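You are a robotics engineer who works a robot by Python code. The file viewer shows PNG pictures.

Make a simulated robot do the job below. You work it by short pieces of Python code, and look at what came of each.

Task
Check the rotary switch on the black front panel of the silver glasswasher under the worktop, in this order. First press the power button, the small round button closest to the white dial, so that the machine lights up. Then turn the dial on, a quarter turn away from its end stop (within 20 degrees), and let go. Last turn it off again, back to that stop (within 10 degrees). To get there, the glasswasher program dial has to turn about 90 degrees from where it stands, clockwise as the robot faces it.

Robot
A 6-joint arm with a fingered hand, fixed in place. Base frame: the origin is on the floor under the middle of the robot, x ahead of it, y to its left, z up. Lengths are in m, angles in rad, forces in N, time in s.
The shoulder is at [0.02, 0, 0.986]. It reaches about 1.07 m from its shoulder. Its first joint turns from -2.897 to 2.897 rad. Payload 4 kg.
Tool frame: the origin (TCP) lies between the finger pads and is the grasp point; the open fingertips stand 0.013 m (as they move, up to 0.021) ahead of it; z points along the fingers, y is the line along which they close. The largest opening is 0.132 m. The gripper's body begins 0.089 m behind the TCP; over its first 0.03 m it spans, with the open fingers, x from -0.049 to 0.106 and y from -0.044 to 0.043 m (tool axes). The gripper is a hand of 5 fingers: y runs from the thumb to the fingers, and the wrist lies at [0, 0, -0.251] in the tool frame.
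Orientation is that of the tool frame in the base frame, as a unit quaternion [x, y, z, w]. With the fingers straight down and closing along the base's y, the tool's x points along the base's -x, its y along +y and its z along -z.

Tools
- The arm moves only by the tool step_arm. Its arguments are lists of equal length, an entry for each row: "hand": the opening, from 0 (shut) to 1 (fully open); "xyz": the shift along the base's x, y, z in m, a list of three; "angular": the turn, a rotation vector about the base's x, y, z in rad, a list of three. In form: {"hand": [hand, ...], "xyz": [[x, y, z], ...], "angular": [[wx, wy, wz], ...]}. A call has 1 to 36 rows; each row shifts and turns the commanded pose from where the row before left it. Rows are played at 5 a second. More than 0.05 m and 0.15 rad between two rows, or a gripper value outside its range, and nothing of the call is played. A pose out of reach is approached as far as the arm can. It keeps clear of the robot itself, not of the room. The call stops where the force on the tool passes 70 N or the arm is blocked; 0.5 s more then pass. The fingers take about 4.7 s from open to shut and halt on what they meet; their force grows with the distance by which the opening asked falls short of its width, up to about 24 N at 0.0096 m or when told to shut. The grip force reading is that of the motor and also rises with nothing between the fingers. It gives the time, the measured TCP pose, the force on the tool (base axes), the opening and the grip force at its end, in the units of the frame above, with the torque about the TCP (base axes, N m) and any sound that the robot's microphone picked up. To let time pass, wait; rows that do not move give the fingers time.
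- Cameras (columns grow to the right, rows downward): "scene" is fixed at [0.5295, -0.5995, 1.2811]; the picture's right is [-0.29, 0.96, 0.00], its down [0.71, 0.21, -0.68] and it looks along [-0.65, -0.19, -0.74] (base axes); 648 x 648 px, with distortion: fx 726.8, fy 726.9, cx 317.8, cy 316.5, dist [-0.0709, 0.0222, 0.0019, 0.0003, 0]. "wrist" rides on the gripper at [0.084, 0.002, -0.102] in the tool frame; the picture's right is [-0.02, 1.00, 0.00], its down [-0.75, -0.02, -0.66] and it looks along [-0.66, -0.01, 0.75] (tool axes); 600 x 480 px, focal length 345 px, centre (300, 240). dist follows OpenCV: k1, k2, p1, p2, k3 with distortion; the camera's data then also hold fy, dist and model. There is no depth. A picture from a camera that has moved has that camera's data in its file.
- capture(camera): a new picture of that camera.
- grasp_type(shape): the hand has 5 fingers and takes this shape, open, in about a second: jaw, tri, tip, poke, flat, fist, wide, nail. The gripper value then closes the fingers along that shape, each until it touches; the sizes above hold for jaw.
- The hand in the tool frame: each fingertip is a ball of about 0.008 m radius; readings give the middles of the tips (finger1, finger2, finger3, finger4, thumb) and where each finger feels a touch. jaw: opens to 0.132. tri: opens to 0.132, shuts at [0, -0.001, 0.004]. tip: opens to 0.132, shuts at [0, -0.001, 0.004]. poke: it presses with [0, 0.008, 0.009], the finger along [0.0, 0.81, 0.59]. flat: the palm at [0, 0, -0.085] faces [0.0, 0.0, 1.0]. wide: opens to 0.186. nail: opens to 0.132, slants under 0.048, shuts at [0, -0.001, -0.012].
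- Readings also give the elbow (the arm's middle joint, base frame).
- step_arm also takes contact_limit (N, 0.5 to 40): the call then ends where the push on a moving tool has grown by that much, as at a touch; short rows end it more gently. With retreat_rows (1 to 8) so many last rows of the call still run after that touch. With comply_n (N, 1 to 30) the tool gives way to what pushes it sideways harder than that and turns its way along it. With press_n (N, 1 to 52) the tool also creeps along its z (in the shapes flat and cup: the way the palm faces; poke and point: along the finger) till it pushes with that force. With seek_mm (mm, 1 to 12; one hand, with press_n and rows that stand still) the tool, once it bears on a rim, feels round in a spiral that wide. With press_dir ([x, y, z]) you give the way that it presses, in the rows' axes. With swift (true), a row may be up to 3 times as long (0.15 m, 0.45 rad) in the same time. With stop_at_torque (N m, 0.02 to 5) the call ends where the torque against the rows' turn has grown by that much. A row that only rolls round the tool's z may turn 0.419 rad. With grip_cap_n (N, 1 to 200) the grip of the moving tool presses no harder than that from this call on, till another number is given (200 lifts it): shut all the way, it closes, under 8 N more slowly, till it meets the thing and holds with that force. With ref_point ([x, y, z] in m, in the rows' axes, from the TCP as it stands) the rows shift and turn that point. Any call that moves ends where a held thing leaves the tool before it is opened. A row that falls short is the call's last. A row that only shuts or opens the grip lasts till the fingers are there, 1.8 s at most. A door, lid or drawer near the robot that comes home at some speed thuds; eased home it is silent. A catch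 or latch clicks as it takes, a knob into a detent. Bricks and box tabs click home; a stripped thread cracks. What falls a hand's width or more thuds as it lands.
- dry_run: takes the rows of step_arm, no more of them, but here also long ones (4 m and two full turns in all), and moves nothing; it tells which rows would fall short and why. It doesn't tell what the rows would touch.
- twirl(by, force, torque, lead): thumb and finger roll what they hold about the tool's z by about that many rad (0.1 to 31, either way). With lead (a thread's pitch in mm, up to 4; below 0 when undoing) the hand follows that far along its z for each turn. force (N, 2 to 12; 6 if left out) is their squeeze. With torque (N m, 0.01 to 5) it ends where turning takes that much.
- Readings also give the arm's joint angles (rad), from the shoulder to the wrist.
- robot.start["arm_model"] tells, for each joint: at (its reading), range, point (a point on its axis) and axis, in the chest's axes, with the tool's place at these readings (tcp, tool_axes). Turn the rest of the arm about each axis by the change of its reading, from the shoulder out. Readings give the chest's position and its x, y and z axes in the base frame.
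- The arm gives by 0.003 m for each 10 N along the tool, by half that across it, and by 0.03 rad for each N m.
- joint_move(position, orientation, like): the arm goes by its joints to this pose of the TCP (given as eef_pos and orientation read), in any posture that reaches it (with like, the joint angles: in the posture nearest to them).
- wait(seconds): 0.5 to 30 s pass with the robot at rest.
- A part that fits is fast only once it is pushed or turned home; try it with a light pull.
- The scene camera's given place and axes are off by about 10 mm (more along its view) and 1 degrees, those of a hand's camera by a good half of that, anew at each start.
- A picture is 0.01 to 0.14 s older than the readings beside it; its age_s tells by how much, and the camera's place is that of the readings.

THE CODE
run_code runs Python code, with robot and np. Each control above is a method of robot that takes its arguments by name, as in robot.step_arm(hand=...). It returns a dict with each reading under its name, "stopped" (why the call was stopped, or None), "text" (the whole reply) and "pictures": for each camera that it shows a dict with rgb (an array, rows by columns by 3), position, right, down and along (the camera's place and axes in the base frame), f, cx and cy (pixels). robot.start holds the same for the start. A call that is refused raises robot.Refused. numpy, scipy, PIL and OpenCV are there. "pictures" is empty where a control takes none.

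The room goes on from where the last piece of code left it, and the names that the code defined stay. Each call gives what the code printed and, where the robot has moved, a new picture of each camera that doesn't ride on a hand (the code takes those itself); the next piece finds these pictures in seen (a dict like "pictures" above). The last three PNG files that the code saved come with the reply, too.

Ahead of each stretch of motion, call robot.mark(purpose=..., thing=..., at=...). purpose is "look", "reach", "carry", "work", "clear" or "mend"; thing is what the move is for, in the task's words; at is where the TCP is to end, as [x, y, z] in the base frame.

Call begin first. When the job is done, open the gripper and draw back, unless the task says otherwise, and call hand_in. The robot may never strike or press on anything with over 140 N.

Request:
begin()

```text
The code runs in /workdir/runs/start0.
time_s: 0.0
eef_pos: [-0.0957, -0.538, 0.8255]
orientation: [0.0, 1.0, -0.001, -0.001]
ft_force: [-0.4, -0.5, 0.3]
ft_torque: [0.0, -0.01, 0.03]
finger_gap: 0.132
finger_force: 0.1
shape: jaw
fingertips: [[0.0351, 0.0744, 0.0041], [0.0123, 0.0738, 0.0039], [-0.0118, 0.0743, 0.0056], [-0.0348, 0.0739, 0.0053], [0.0001, -0.0757, 0.0034]]
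joint angles: [1.782, 0.62, 0.0, 1.855, 0.0, 0.668, 2.93]
elbow: [-0.0398, -0.2892, 1.3315]
chest position: [0.0002, -0.0004, 0.9857]
chest axes: [[1.0, -0.0002, 0.0], [0.0002, 1.0, 0.0], [0.0, 0.0, 1.0]]
at 0 s; pictures: scene
```

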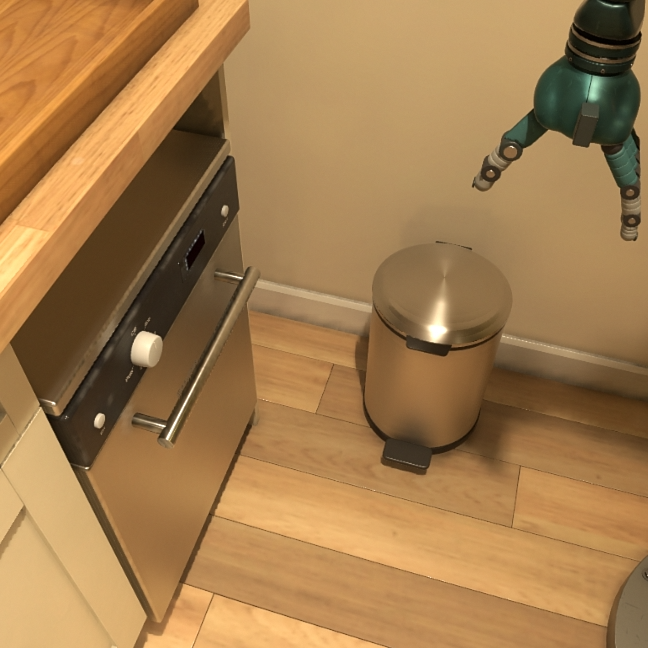

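```python
from PIL import Image
import cv2
print({k:v for k,v in robot.start.items() if k not in ('pictures','text')})
s=robot.capture(camera='scene'); w=robot.capture(camera='wrist')
print(s['text']); print(w['text'])
S=s['pictures']['scene']; W=w['pictures']['wrist']
print({k:v for k,v in S.items() if k!='rgb'});print({k:v for k,v in W.items() if k!='rgb'})
Image.fromarray(W['rgb']).save('w0.png')
Image.fromarray(S['rgb']).crop((40,280,220,480)).resize((900,1000),Image.LANCZOS).save('s0a.png')
Image.fromarray(S['rgb']).crop((130,120,310,320)).resize((900,1000),Image.LANCZOS).save('s0b.png')
```

```text
{'stopped': None, 'time_s': 0.0, 'eef_pos': [-0.0957, -0.538, 0.8255], 'orientation': [0.0, 1.0, -0.001, -0.001], 'ft_force': [-0.4, -0.5, 0.3], 'ft_torque': [0.0, -0.01, 0.03], 'finger_gap': 0.132, 'finger_force': 0.1, 'shape': 'jaw', 'fingertips': [[0.0351, 0.0744, 0.0041], [0.0123, 0.0738, 0.0039], [-0.0118, 0.0743, 0.0056], [-0.0348, 0.0739, 0.0053], [0.0001, -0.0757, 0.0034]], 'joint angles': [1.782, 0.62, 0.0, 1.855, 0.0, 0.668, 2.93], 'elbow': [-0.0398, -0.2892, 1.3315], 'chest position': [0.0002, -0.0004, 0.9857], 'chest axes': [[1.0, -0.0002, 0.0], [0.0002, 1.0, 0.0], [0.0, 0.0, 1.0]], 'arm_model': {'at': [1.78216, 0.61942, 0.0, 1.85459, 0.0, 0.66759, 2.93041], 'range': [[-2.86234, 2.86234], [-1.46608, 2.05949], [0.0, 0.0], [0.03491, 2.56563], [-1.46608, 1.46608], [-2.00713, 2.00713], [-3.00197, 3.00197]], 'point': [[0.02, 0.0, -0.1761], [0.02, 0.0, 0.0], [0.0034, -0.0774, 0.1111], [-0.0423, -0.2902, 0.3468], [-0.0844, -0.4866, 0.1572], [-0.0953, -0.5375, 0.0912], [-0.0953, -0.5375, 0.0212]], 'axis': [[0.0, 0.0, -1.0], [0.9778, -0.2097, 0.0], [0.0, 0.0, 0.0], [0.9778, -0.2097, 0.0], [0.1647, 0.7678, -0.6191], [0.9778, -0.2097, 0.0], [0.0, 0.0, -1.0]], 'slides':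 [False, False, False, False, False, False, False], 'tcp': [-0.0953, -0.5375, -0.1601], 'tool_axes': [[-1.0, 0.0002, 0.0], [0.0002, 1.0, 0.0], [0.0, 0.0, -1.0]]}}
taken
taken
{'position': array([ 0.5295, -0.5995,  1.2811]), 'right': array([-0.2882,  0.9576,  0.    ]), 'down': array([ 0.7064,  0.2126, -0.6751]), 'along': array([-0.6465, -0.1946, -0.7377]), 'f': 726.8, 'cx': 317.8, 'cy': 316.5, 'fy': 726.9, 'dist': array([-0.0709,  0.0222,  0.0019,  0.0003,  0.    ]), 'model': 'radial', 'age_s': 0.072}
{'position': array([-0.1791, -0.5352,  0.9267]), 'right': array([1.950e-02, 9.998e-01, 5.000e-04]), 'down': array([ 0.752 , -0.0149,  0.6589]), 'along': array([ 0.6588, -0.0125, -0.7522]), 'f': 345.0, 'cx': 300.0, 'cy': 240.0, 'age_s': 0.024}
at 0 s; pictures: w0.png, s0a.png, s0b.png
```

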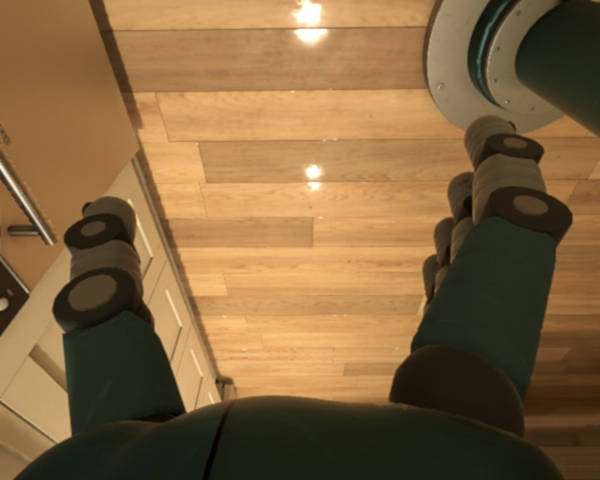

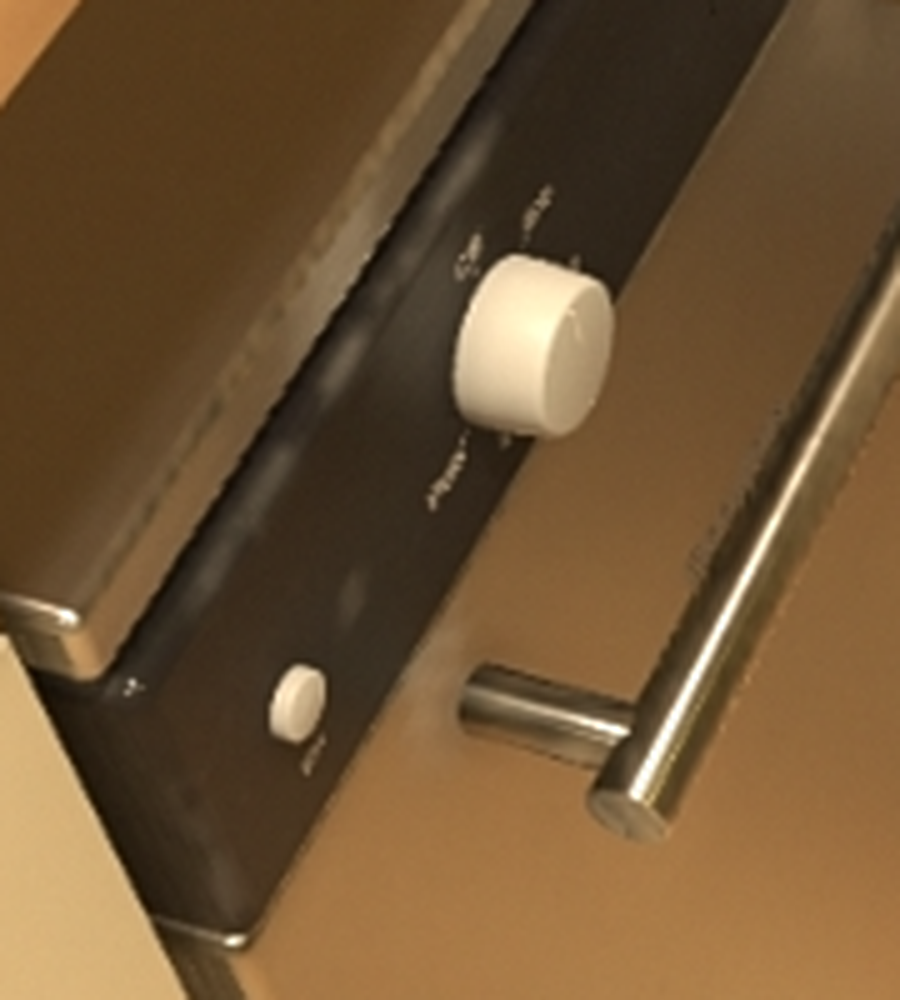

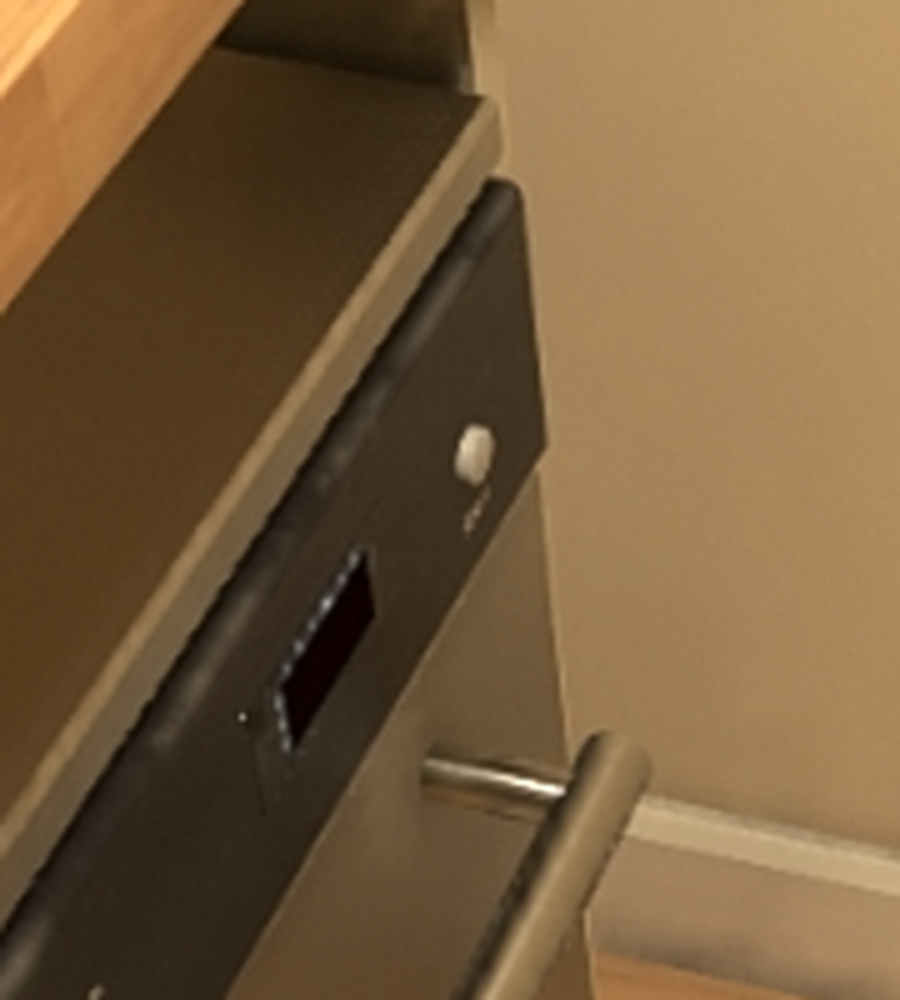

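```python
def ray(C,u,v):
    K=np.array([[C['f'],0,C['cx']],[0,C.get('fy',C['f']),C['cy']],[0,0,1]])
    d=C.get('dist',np.zeros(5))
    x,y=cv2.undistortPoints(np.array([[[u,v]]],float),K,np.array(d,float))[0,0]
    r=C['along']+x*C['right']+y*C['down']
    return np.array(C['position']),r/np.linalg.norm(r)
def tri(*rs):
    A=np.zeros((3,3));b=np.zeros(3)
    for p,d in rs:
        M=np.eye(3)-np.outer(d,d);A+=M;b+=M@p
    X=np.linalg.solve(A,b)
    return X,[np.linalg.norm(np.cross(X-p,d)) for p,d in rs]
def hit(r,ax,val):
    p,d=r; return p+d*(val-p[ax])/d[ax]
def proj(C,X):
    v=np.array(X)-C['position']; q=np.array([v@C['right'],v@C['down'],v@C['along']])
    K=np.array([[C['f'],0,C['cx']],[0,C.get('fy',C['f']),C['cy']],[0,0,1]])
    return cv2.projectPoints(q[None],np.zeros(3),np.zeros(3),K,np.array(C.get('dist',np.zeros(5)),float))[0][0,0]
np.set_printoptions(precision=4,suppress=True)
print('btn',tri(ray(S,100,421),ray(W,3,303)))
print('handle end',tri(ray(S,166,442.5),ray(W,51,242)))
print('handle post',tri(ray(S,134,419),ray(W,9,231)))
print('door bottom',tri(ray(S,160,622),ray(W,139,148)))
for p in [(160,622),(256,400)]: print(hit(ray(S,*p),2,0.1),hit(ray(S,*p),2,0.))
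Image.fromarray(W['rgb']).crop((0,120,160,360)).resize((800,1200),Image.LANCZOS).save('w0a.png')
```

```text
btn (array([ 0.1799, -0.9439,  0.6369]), [np.float64(0.004678268716170316), np.float64(0.004678268716169967)])
handle end (array([ 0.1401, -0.8995,  0.5589]), [np.float64(0.002799568820824885), np.float64(0.002799568820824978)])
handle post (array([ 0.1204, -0.9507,  0.5569]), [np.float64(0.0033009850889604534), np.float64(0.003300985088960533)])
door bottom (array([ 0.211 , -0.9523,  0.12  ]), [np.float64(0.003880989347985485), np.float64(0.0038809893479853997)])
[ 0.2041 -0.9624  0.1   ] [ 0.1766 -0.9931  0.    ]
[-0.2539 -0.9641  0.1   ] [-0.3202 -0.995   0.    ]
at 0 s; pictures: w0a.png
```

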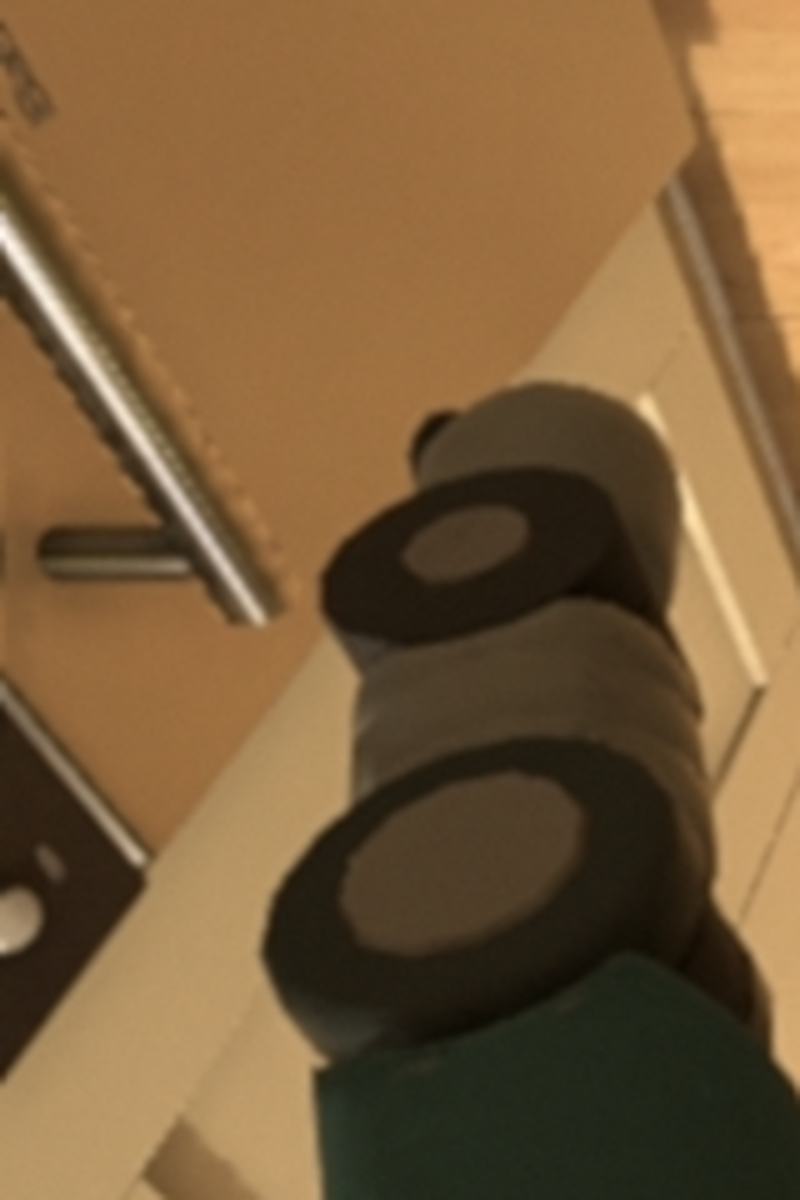

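```python
for n,p,y in [('btn',(100,421),-0.945),('dial face',(155.5,351.5),-0.925),('dial base',(139,348),-0.95),('btn2',(225,211),-0.945),('panel TL',(62,418),-0.95),('panel BL',(88,467),-0.95),('panel TR',(234,157),-0.95),('panel BR',(239,210),-0.95),('handle far',(253,272),-0.90),('handle near',(166,442),-0.90),('wt corner top',(248,0),-0.92),('wt corner bot',(250,27),-0.92),('wt near bot',(0,352),-0.92)]:
    print(n,hit(ray(S,*p),1,y))
print('bin',hit(ray(S,420,400),2,0.0), 'wall',hit(ray(S,300,322),2,0.0),hit(ray(S,600,393),2,0.0))
from scipy.spatial.transform import Rotation as Rot
am=robot.start['arm_model']; chest=np.array(robot.start['chest position'])
def fk(q,pts=False):
    R=np.eye(3);t=np.zeros(3);P=[]
    for i in range(7):
        a=np.array(am['axis'][i]);p=np.array(am['point'][i])
        P.append(R@p+t+chest)
        if np.linalg.norm(a)==0: continue
        Ri=Rot.from_rotvec(a/np.linalg.norm(a)*(q[i]-am['at'][i])).as_matrix()
        t=R@(p-Ri@p)+t;R=R@Ri
    pos=R@np.array(am['tcp'])+t+chest; Rt=R@np.array(am['tool_axes']).T
    return (pos,Rt,np.array(P)) if pts else (pos,Rt)
print(fk(am['at'],True))
R0=Rot.from_quat(robot.start['orientation']).as_matrix()
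for f in robot.start['fingertips']:
    X=np.array(robot.start['eef_pos'])+R0@f
    print(proj(S,X),proj(W,X))
Image.fromarray(S['rgb']).crop((448,60,648,260)).resize((1000,1000),Image.LANCZOS).save('s0c.png')
```

```text
btn [ 0.1807 -0.945   0.644 ]
dial face [ 0.0826 -0.925   0.6527]
dial base [ 0.0772 -0.95    0.6441]
btn2 [-0.1774 -0.945   0.6468]
panel TL [ 0.2209 -0.95    0.7032]
panel BL [ 0.2165 -0.95    0.6056]
panel TR [-0.2351 -0.95    0.6958]
panel BR [-0.2342 -0.95    0.603 ]
handle far [-0.1513 -0.9     0.5672]
handle near [ 0.1411 -0.9     0.5651]
wt corner top [-0.2513 -0.92    0.913 ]
wt corner bot [-0.2518 -0.92    0.8794]
wt near bot [ 0.2746 -0.92    0.8751]
bin [-0.4224 -0.6549  0.    ] wall [-0.5641 -0.9728  0.    ] [-0.5543 -0.2771  0.    ]
(array([-0.0951, -0.5379,  0.8256]), array([[-1.    ,  0.0002,  0.    ],
       [ 0.0002,  1.    ,  0.    ],
       [ 0.    ,  0.    , -1.    ]]), array([[ 0.0202, -0.0004,  0.8096],
       [ 0.0202, -0.0004,  0.9857],
       [ 0.0036, -0.0778,  1.0968],
       [-0.0421, -0.2906,  1.3325],
       [-0.0842, -0.487 ,  1.1429],
       [-0.0951, -0.5379,  1.0769],
       [-0.0951, -0.5379,  1.0069]]))
[628.0786 193.6758] [526.8984 132.963 ]
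[627.4811 206.7909] [499.4255 193.315 ]
[627.383  222.9706] [477.6804 240.0793]
[626.9543 237.3909] [460.8777 278.4014]
[479.2262 185.8411] [102.5827 227.1295]
at 0 s; pictures: s0c.png
```

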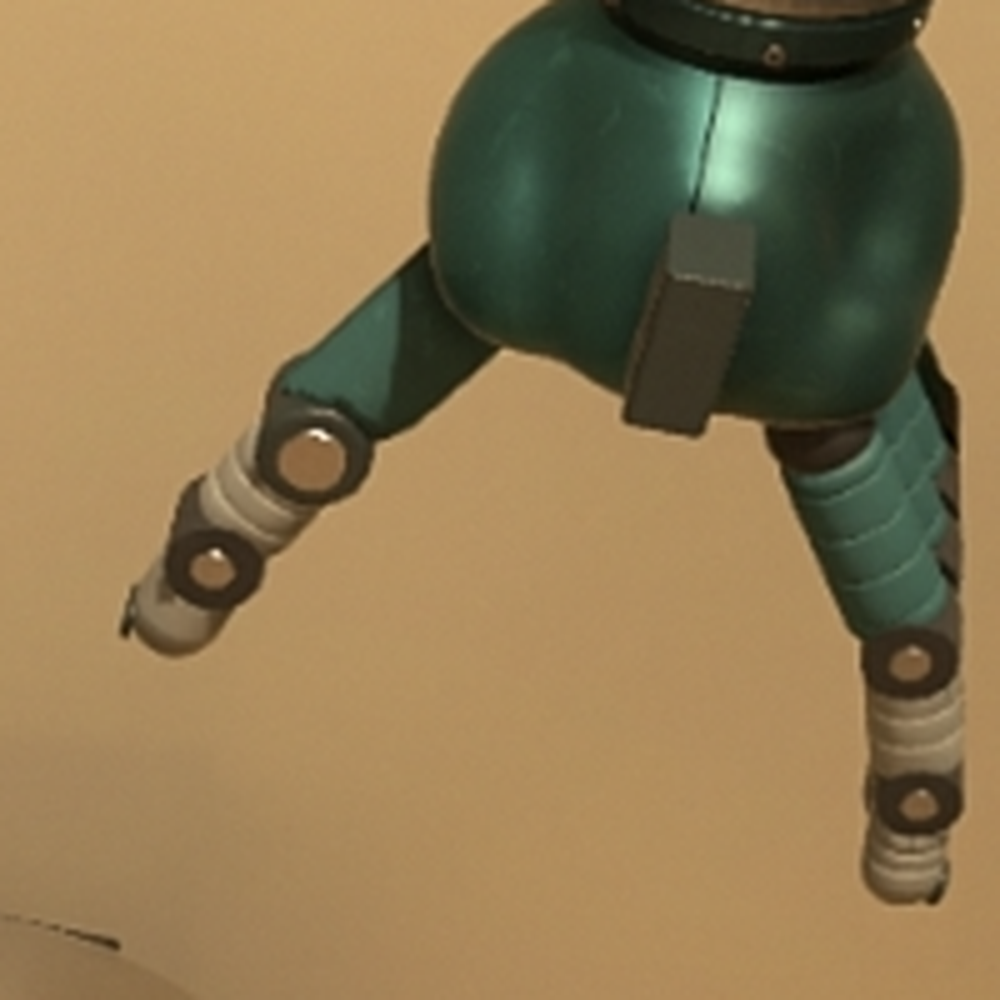

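```python
robot.mark(purpose='reach',thing='power button',at=[0.18,-0.92,0.645])
r=robot.grasp_type(shape='poke'); print(r['text'])
S1=robot.capture(camera='scene')['pictures']['scene']; W1=robot.capture(camera='wrist')['pictures']['wrist']
Image.fromarray(S1['rgb']).crop((448,60,648,260)).resize((1000,1000),Image.LANCZOS).save('s1c.png')
Image.fromarray(W1['rgb']).save('w1.png')
```

```text
time_s: 1.6
eef_pos: [-0.0956, -0.538, 0.8256]
orientation: [0.0, 1.0, -0.001, -0.001]
ft_force: [-0.2, -0.9, -0.2]
ft_torque: [-0.03, 0.03, 0.04]
finger_gap: 0.0
finger_force: 0.1
shape: poke
fingertips: [[0.0347, 0.0083, -0.0315], [0.0123, 0.0207, -0.0153], [-0.0123, 0.0206, -0.0147], [-0.0352, 0.0076, -0.0322], [0.0003, 0.0243, -0.0143]]
joint angles: [1.782, 0.62, 0.0, 1.855, 0.0, 0.668, 2.93]
elbow: [-0.0398, -0.2892, 1.3315]
chest position: [0.0002, -0.0004, 0.9857]
chest axes: [[1.0, 0.0, 0.0], [0.0, 1.0, 0.0], [0.0, 0.0, 1.0]]
at 2 s; pictures: scene, s1c.png, w1.png
```

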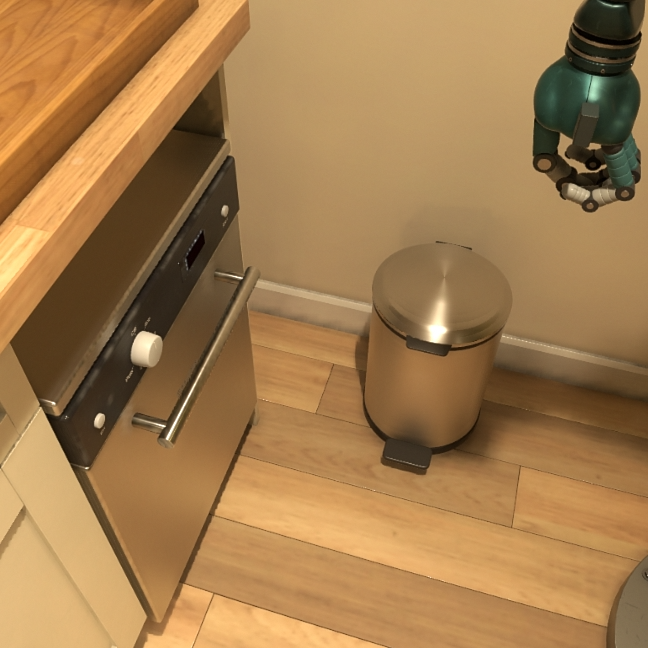

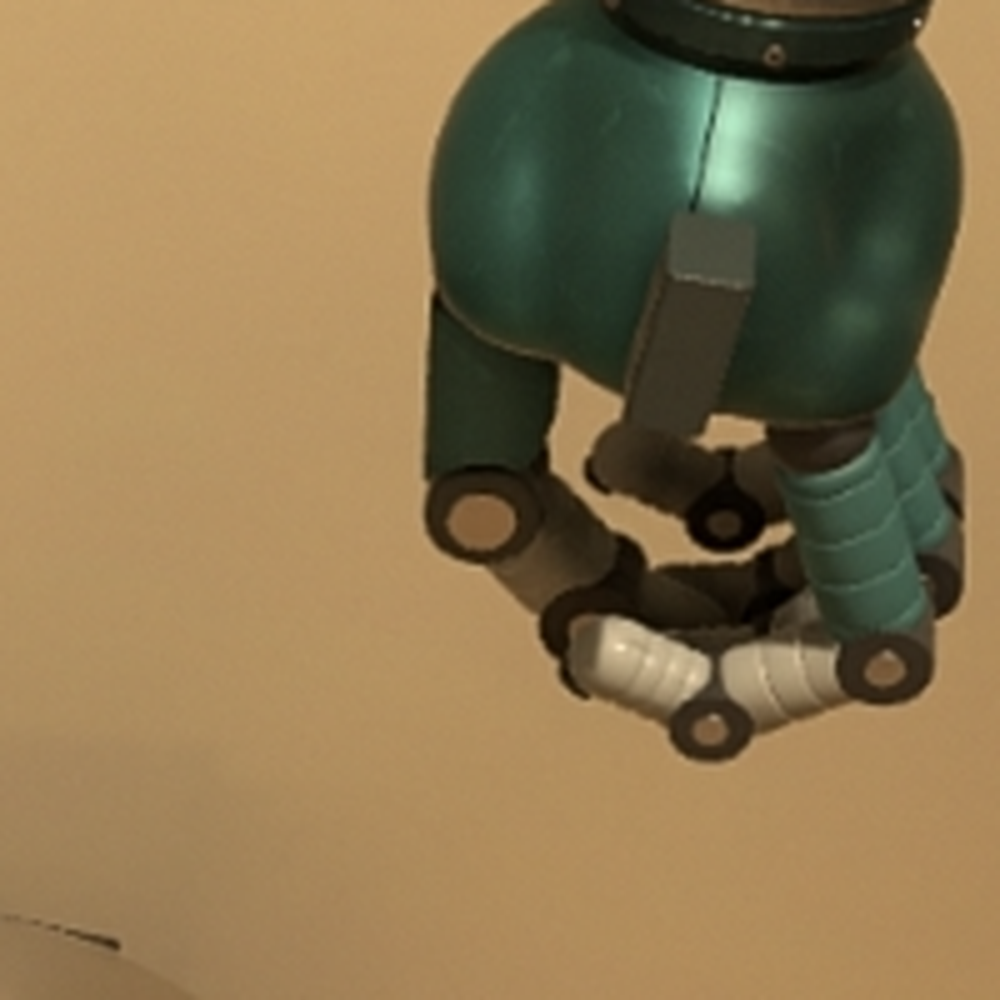

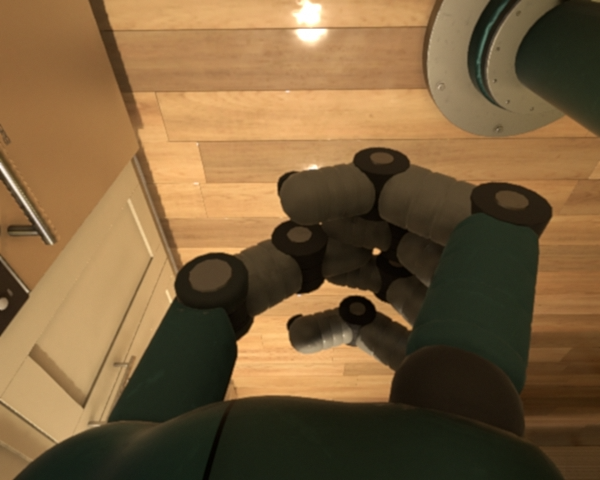

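```python
r=robot.wait(seconds=0.5); print(r['text'])
S1=robot.capture(camera='scene')['pictures']['scene']; W1=robot.capture(camera='wrist')['pictures']['wrist']
Image.fromarray(S1['rgb']).crop((448,60,648,260)).resize((1000,1000),Image.LANCZOS).save('s1c.png')
Image.fromarray(W1['rgb']).save('w1.png')
```

```text
time_s: 2.1
eef_pos: [-0.0956, -0.538, 0.8255]
orientation: [0.0, 1.0, -0.001, -0.001]
ft_force: [-0.6, 0.2, 0.6]
mean force: [0.06, 0.0, -0.24]
ft_torque: [-0.05, 0.0, -0.01]
finger_gap: 0.0
finger_force: 0.0
shape: poke
fingertips: [[0.0347, 0.0106, -0.0328], [0.0123, 0.0214, -0.0196], [-0.0116, 0.0209, -0.0192], [-0.0352, 0.0115, -0.0333], [-0.0003, 0.0241, -0.0201]]
joint angles: [1.782, 0.62, 0.0, 1.855, 0.0, 0.668, 2.93]
elbow: [-0.0398, -0.2892, 1.3315]
chest position: [0.0002, -0.0004, 0.9857]
chest axes: [[1.0, 0.0, 0.0], [0.0, 1.0, 0.0], [0.0, 0.0, 1.0]]
at 2 s; pictures: scene, s1c.png, w1.png
```

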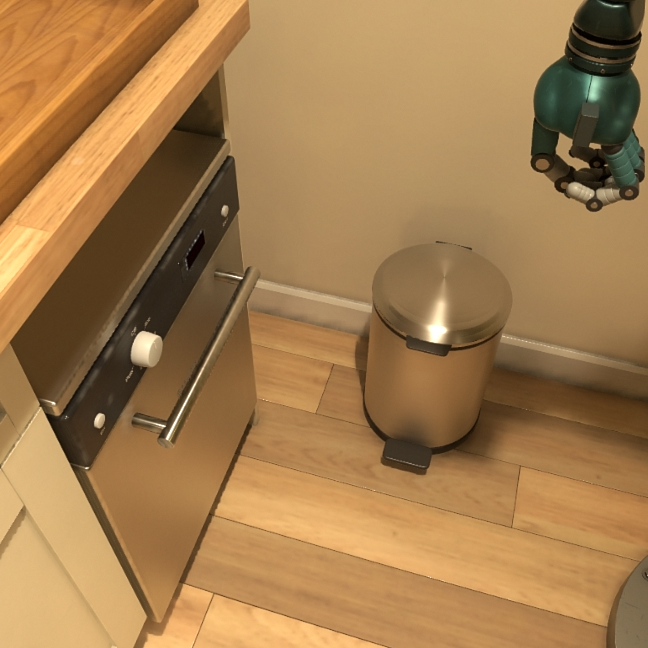

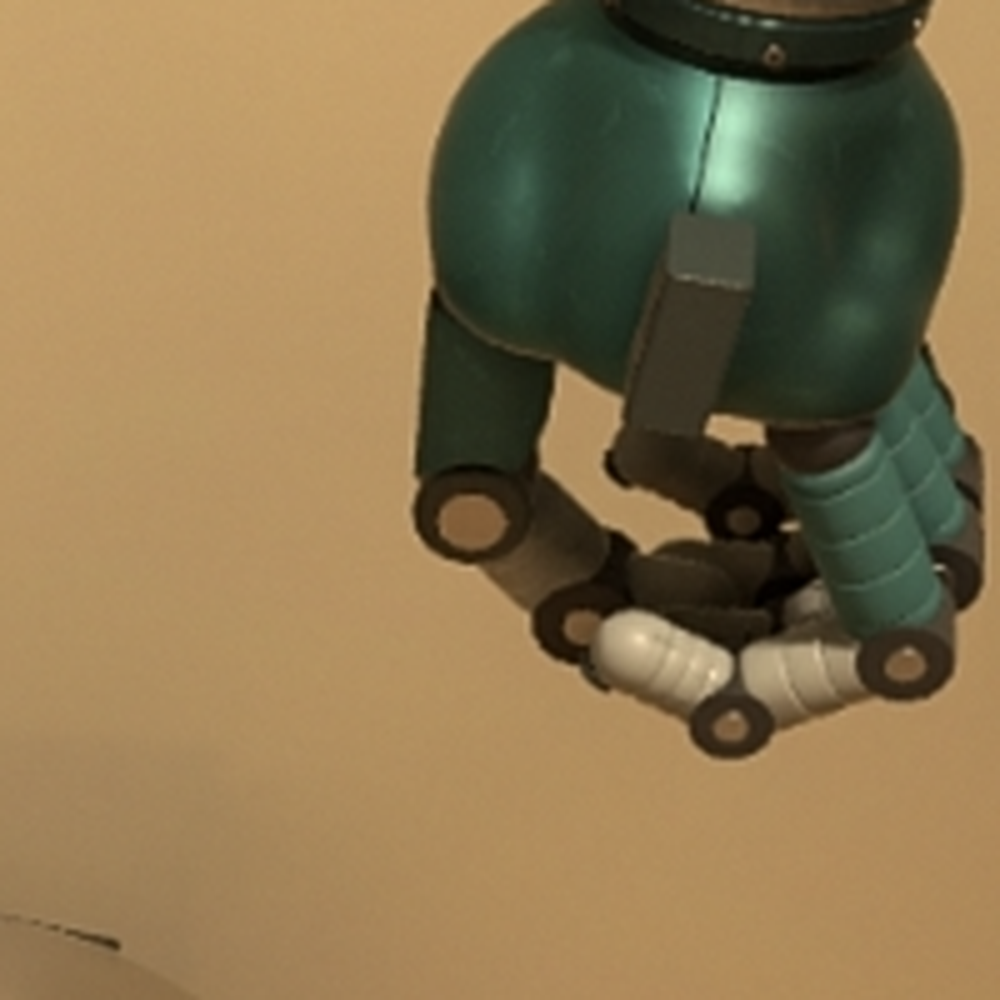

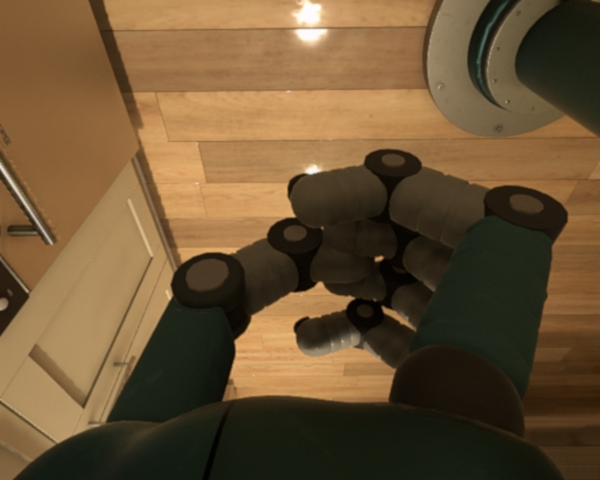

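```python
p0=np.array(robot.start['eef_pos'])
def tool_from_zoom(u,v,xt):
    X=hit(ray(S,448+u/5-2.5,60+v/5+3.5),0,p0[0]-xt); return R0.T@(X-p0)
for n,u,v,x in [('th tip',175,615,0),('th j3',215,567,-0.009),('th j2',312,460,-0.01),('f4 tip',905,865,-0.035),('f4 j3',917,803,-0.043),('f4 j2',910,662,-0.044),('poke th j2',472,517,-0.01),('poke th j3',580,627,-0.009),('poke f4 j2',903,662,-.044),('poke f4 j3',731,725,-.043),('poke f4 tip',628,645,-.035)]:
    print(n,tool_from_zoom(u,v,x))
from scipy.optimize import least_squares
idx=[0,1,3,4,5,6]; rng=np.array(am['range'])
def ik(p,R,q0):
    def f(x):
        q=np.zeros(7);q[idx]=x;pp,RR=fk(q)
        return np.r_[pp-p,0.3*Rot.from_matrix(RR@R.T).as_rotvec()]
    s=least_squares(f,np.array(q0)[idx],bounds=(rng[idx,0],rng[idx,1]))
    q=np.zeros(7);q[idx]=s.x;return q,np.linalg.norm(s.fun)
def Rface(roll_deg,tilt_deg=0):
    # roll 0: fingers up, thumb down, camera on the left; + is clockwise as the robot faces the panel
    B=np.array([[1,0,0],[0,0,1],[0,-1,0]],float).T
    return Rot.from_rotvec([np.radians(tilt_deg),0,0]).as_matrix()@B@Rot.from_rotvec([0,0,np.radians(roll_deg)]).as_matrix()
print(Rface(0,20),np.linalg.det(Rface(0)))
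g=[1.4,1.5,0,1,0,-0.8,0]
for p,ro,ti in [((0.18,-0.85,0.66),0,15),((0.18,-0.935,0.645),0,15),((0.18,-0.935,0.645),0,0),((0.08,-0.93,0.648),-20,0),((0.08,-0.93,0.648),70,0)]:
    print(ik(np.array(p),Rface(ro,ti),g))
```

```text
th tip [-0.     -0.0743  0.0038]
th j3 [-0.009  -0.0683 -0.0162]
th j2 [-0.0099 -0.0542 -0.0456]
f4 tip [-0.035   0.0731  0.0042]
f4 j3 [-0.043  0.069 -0.017]
f4 j2 [-0.0439  0.0582 -0.0486]
poke th j2 [-0.0099 -0.0221 -0.0393]
poke th j3 [-0.009   0.0037 -0.0179]
poke f4 j2 [-0.0439  0.0571 -0.0483]
poke f4 j3 [-0.0429  0.0319 -0.0266]
poke f4 tip [-0.0349  0.0103 -0.0344]
[[ 1.      0.      0.    ]
 [ 0.     -0.342  -0.9397]
 [ 0.      0.9397 -0.342 ]] 1.0
(array([ 1.2526,  1.3843,  0.    ,  1.3595,  0.4707, -0.8413,  0.4475]), np.float64(3.077840543225911e-11))
(array([ 1.3079,  1.5407,  0.    ,  0.9195,  0.3083, -0.5961,  0.2463]), np.float64(2.086327556631875e-13))
(array([ 1.2922,  1.6977,  0.    ,  0.7495,  0.4205, -0.8314,  0.319 ]), np.float64(5.448583467620155e-13))
(array([ 1.4579,  1.6193,  0.    ,  0.9427,  0.2044, -0.9815, -0.1786]), np.float64(4.4376232007266395e-12))
(array([ 1.4579,  1.6193,  0.    ,  0.9427,  0.2044, -0.9815,  1.3922]), np.float64(5.697693835707051e-13))
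at 2 s; pictures: none, as the robot has not moved
```

```python
pre=np.array([0.18,-0.85,0.655]); Rpre=Rface(0,15)
q1,_=ik(pre,Rpre,g); q0=np.array(am['at'])
for t in np.linspace(0,1,11):
    p,R,P=fk(q0+(q1-q0)*t,True); print(round(t,1),p,R[:,2],P[5],P[3])
```

```text
0.0 [-0.0951 -0.5379  0.8256] [ 0.  0. -1.] [-0.0951 -0.5379  1.0769] [-0.0421 -0.2906  1.3325]
0.1 [-0.0884 -0.5902  0.797 ] [-0.0599 -0.115  -0.9916] [-0.0734 -0.5613  1.0462] [-0.0307 -0.3191  1.3085]
0.2 [-0.0776 -0.64    0.7711] [-0.113  -0.2323 -0.9661] [-0.0492 -0.5816  1.0139] [-0.0163 -0.3453  1.2825]
0.3 [-0.0623 -0.6865  0.748 ] [-0.1563 -0.3501 -0.9236] [-0.023  -0.5986  0.9801] [ 0.0008 -0.3687  1.2547]
0.4 [-0.0422 -0.729   0.7278] [-0.1869 -0.4662 -0.8647] [ 0.0048 -0.6119  0.9451] [ 0.0204 -0.3889  1.2254]
0.5 [-0.017  -0.7666  0.7105] [-0.202  -0.5783 -0.7904] [ 0.0338 -0.6213  0.9091] [ 0.0419 -0.4057  1.1945]
0.6 [ 0.0134 -0.7984  0.6957] [-0.1998 -0.6832 -0.7024] [ 0.0636 -0.6267  0.8722] [ 0.0649 -0.4189  1.1625]
0.7 [ 0.0487 -0.8235  0.6832] [-0.1786 -0.7778 -0.6026] [ 0.0935 -0.6281  0.8346] [ 0.089  -0.4282  1.1293]
0.8 [ 0.0886 -0.841   0.6726] [-0.1379 -0.8588 -0.4935] [ 0.1233 -0.6252  0.7966] [ 0.1136 -0.4336  1.0954]
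0.9 [ 0.1327 -0.8501  0.6634] [-0.0779 -0.9226 -0.3779] [ 0.1523 -0.6182  0.7583] [ 0.1383 -0.4349  1.0607]
1.0 [ 0.18  -0.85   0.655] [ 0.     -0.9659 -0.2588] [ 0.18   -0.6073  0.72  ] [ 0.1625 -0.4323  1.0256]
at 2 s; pictures: none, as the robot has not moved
```

```python
robot.mark(purpose='reach',thing='power button',at=pre.tolist())
r=robot.joint_move(position=pre.tolist(),orientation=Rot.from_matrix(Rpre).as_quat().tolist(),like=q1.tolist()); print(r['text'])
S2=robot.capture(camera='scene')['pictures']['scene']; W2=robot.capture(camera='wrist')['pictures']['wrist']; r2=r
Image.fromarray(S2['rgb']).crop((70,300,370,560)).resize((1200,1040),Image.LANCZOS).save('s2.png')
Image.fromarray(W2['rgb']).resize((1200,960),Image.LANCZOS).save('w2.png')
```

```text
time_s: 6.2
eef_pos: [0.1816, -0.8495, 0.6542]
orientation: [0.796, -0.001, 0.0, 0.606]
ft_force: [0.7, 0.2, 0.4]
ft_torque: [-0.01, -0.01, -0.05]
finger_gap: 0.0
finger_force: 0.0
shape: poke
fingertips: [[0.0347, 0.0106, -0.0328], [0.012, 0.0213, -0.0209], [-0.0123, 0.0219, -0.0213], [-0.0352, 0.0115, -0.0333], [0.0002, 0.0232, -0.0214]]
joint angles: [1.251, 1.393, 0.0, 1.351, 0.471, -0.834, 0.45]
elbow: [0.1604, -0.4316, 1.028]
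chest position: [0.0002, -0.0004, 0.9857]
chest axes: [[1.0, 0.0, 0.0], [0.0, 1.0, 0.0], [0.0, 0.0, 1.0]]
at 6 s; pictures: scene, s2.png, w2.png
```

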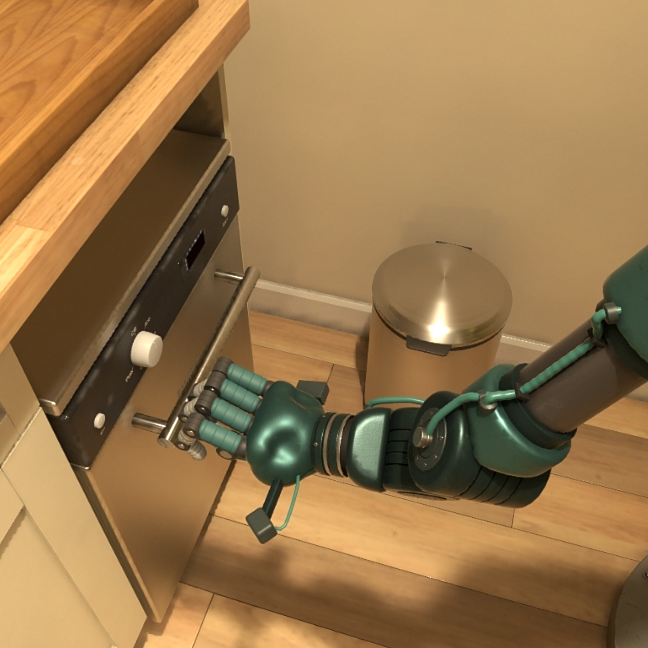

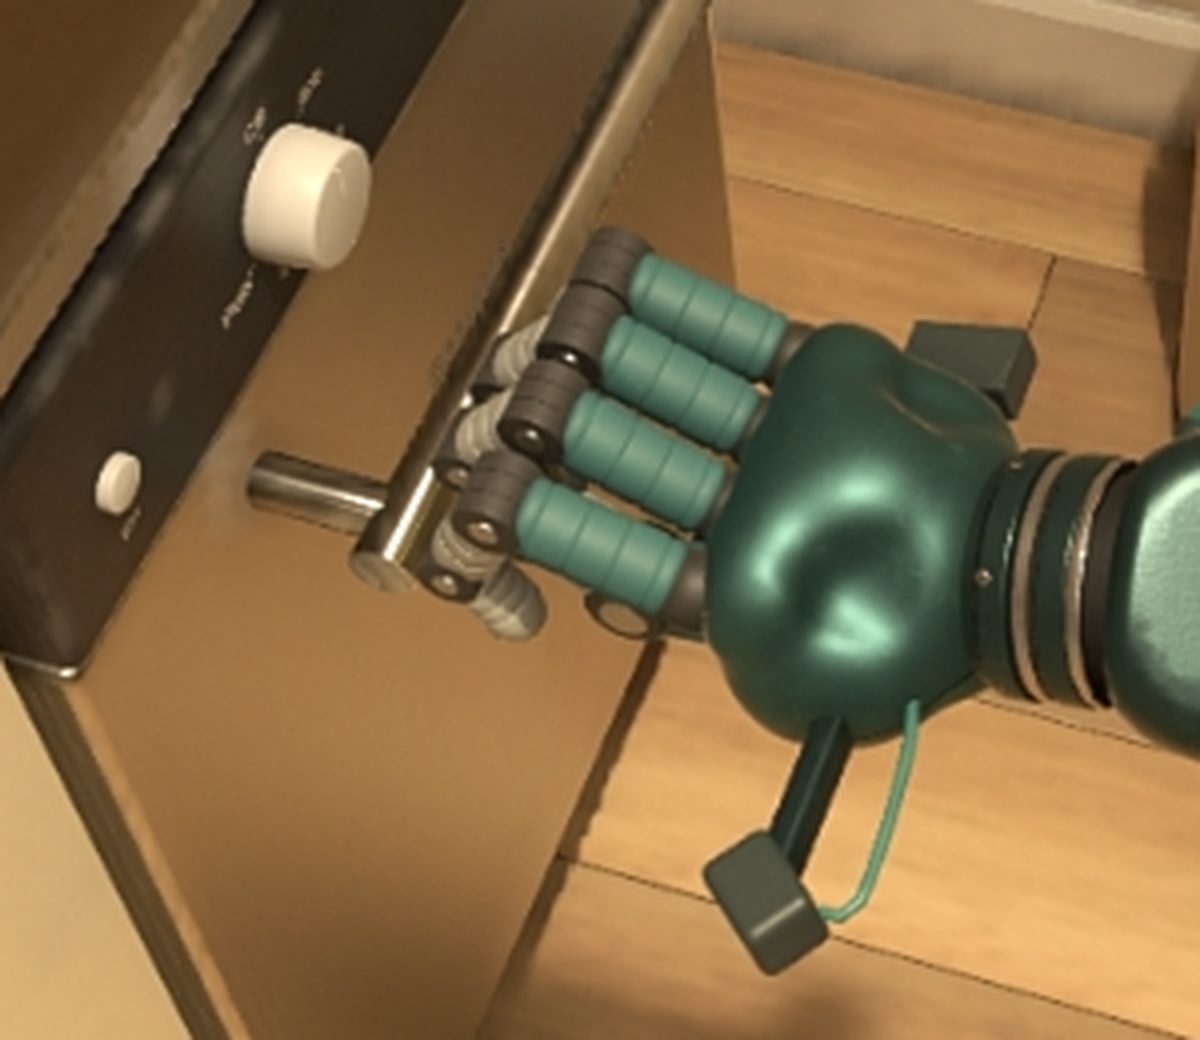

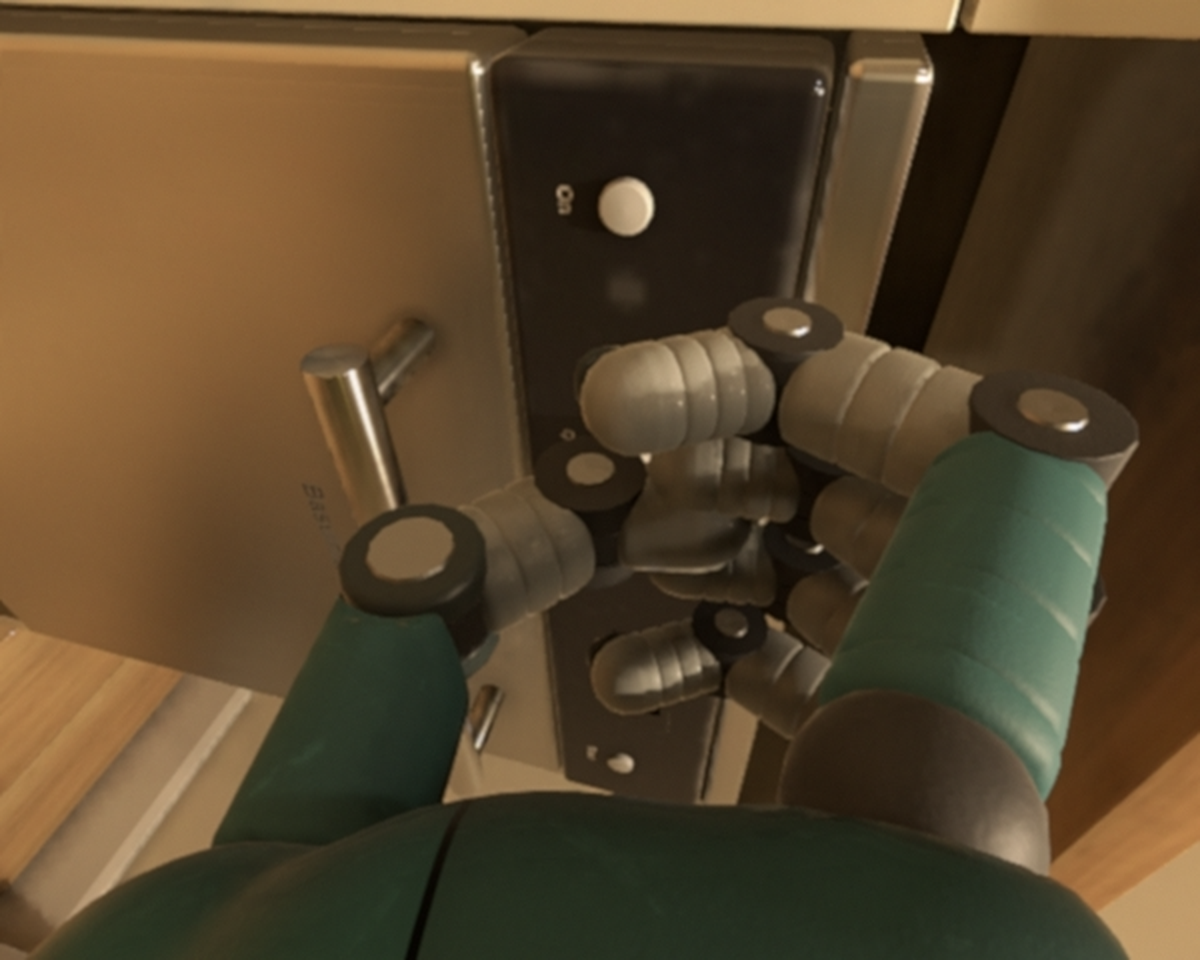

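```python
print('btn',tri(ray(S,100.5+0.2,421),ray(W2,626/2-.25,207/2-.25)))
print('btn corr',tri(ray(S,100.7-2.5,421+3.5),ray(W2,626/2-.25,207/2-.25)))
print('btn ww',tri(ray(W,3.5,303),ray(W2,626/2-.25,207/2-.25)))
robot.mark(purpose='mend',thing='thumb caught between the fingers; hand shape for the power button',at=pre.tolist())
r=robot.grasp_type(shape='tri'); print(r['text'])
S3=robot.capture(camera='scene')['pictures']['scene']; W3=robot.capture(camera='wrist')['pictures']['wrist']; r3=r
Image.fromarray(S3['rgb']).crop((70,300,370,560)).resize((1200,1040),Image.LANCZOS).save('s3.png')
Image.fromarray(W3['rgb']).resize((1200,960),Image.LANCZOS).save('w3.png')
```

```text
btn (array([ 0.1847, -0.9482,  0.6373]), [np.float64(0.007217856101460326), np.float64(0.007217856101460294)])
btn corr (array([ 0.1866, -0.9491,  0.6364]), [np.float64(0.005003156119045196), np.float64(0.005003156119045146)])
btn ww (array([ 0.1899, -0.9491,  0.6314]), [np.float64(0.00357722412745478), np.float64(0.0035772241274548678)])
time_s: 7.1
eef_pos: [0.1793, -0.8504, 0.6537]
orientation: [0.796, -0.002, 0.0, 0.606]
ft_force: [-0.1, 0.3, -0.6]
ft_torque: [-0.05, 0.04, -0.02]
finger_gap: 0.1319
finger_force: 0.0
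shape: tri
fingertips: [[0.0339, 0.1004, -0.0105], [0.0126, 0.0765, 0.005], [-0.0122, 0.0766, 0.0054], [-0.0343, 0.1008, -0.0099], [0.0003, -0.069, 0.0065]]
joint angles: [1.251, 1.393, 0.0, 1.351, 0.471, -0.836, 0.452]
elbow: [0.1604, -0.4316, 1.028]
chest position: [0.0002, -0.0004, 0.9857]
chest axes: [[1.0, 0.0, 0.0], [0.0, 1.0, 0.0], [0.0, 0.0, 1.0]]
at 7 s; pictures: scene, s3.png, w3.png
```

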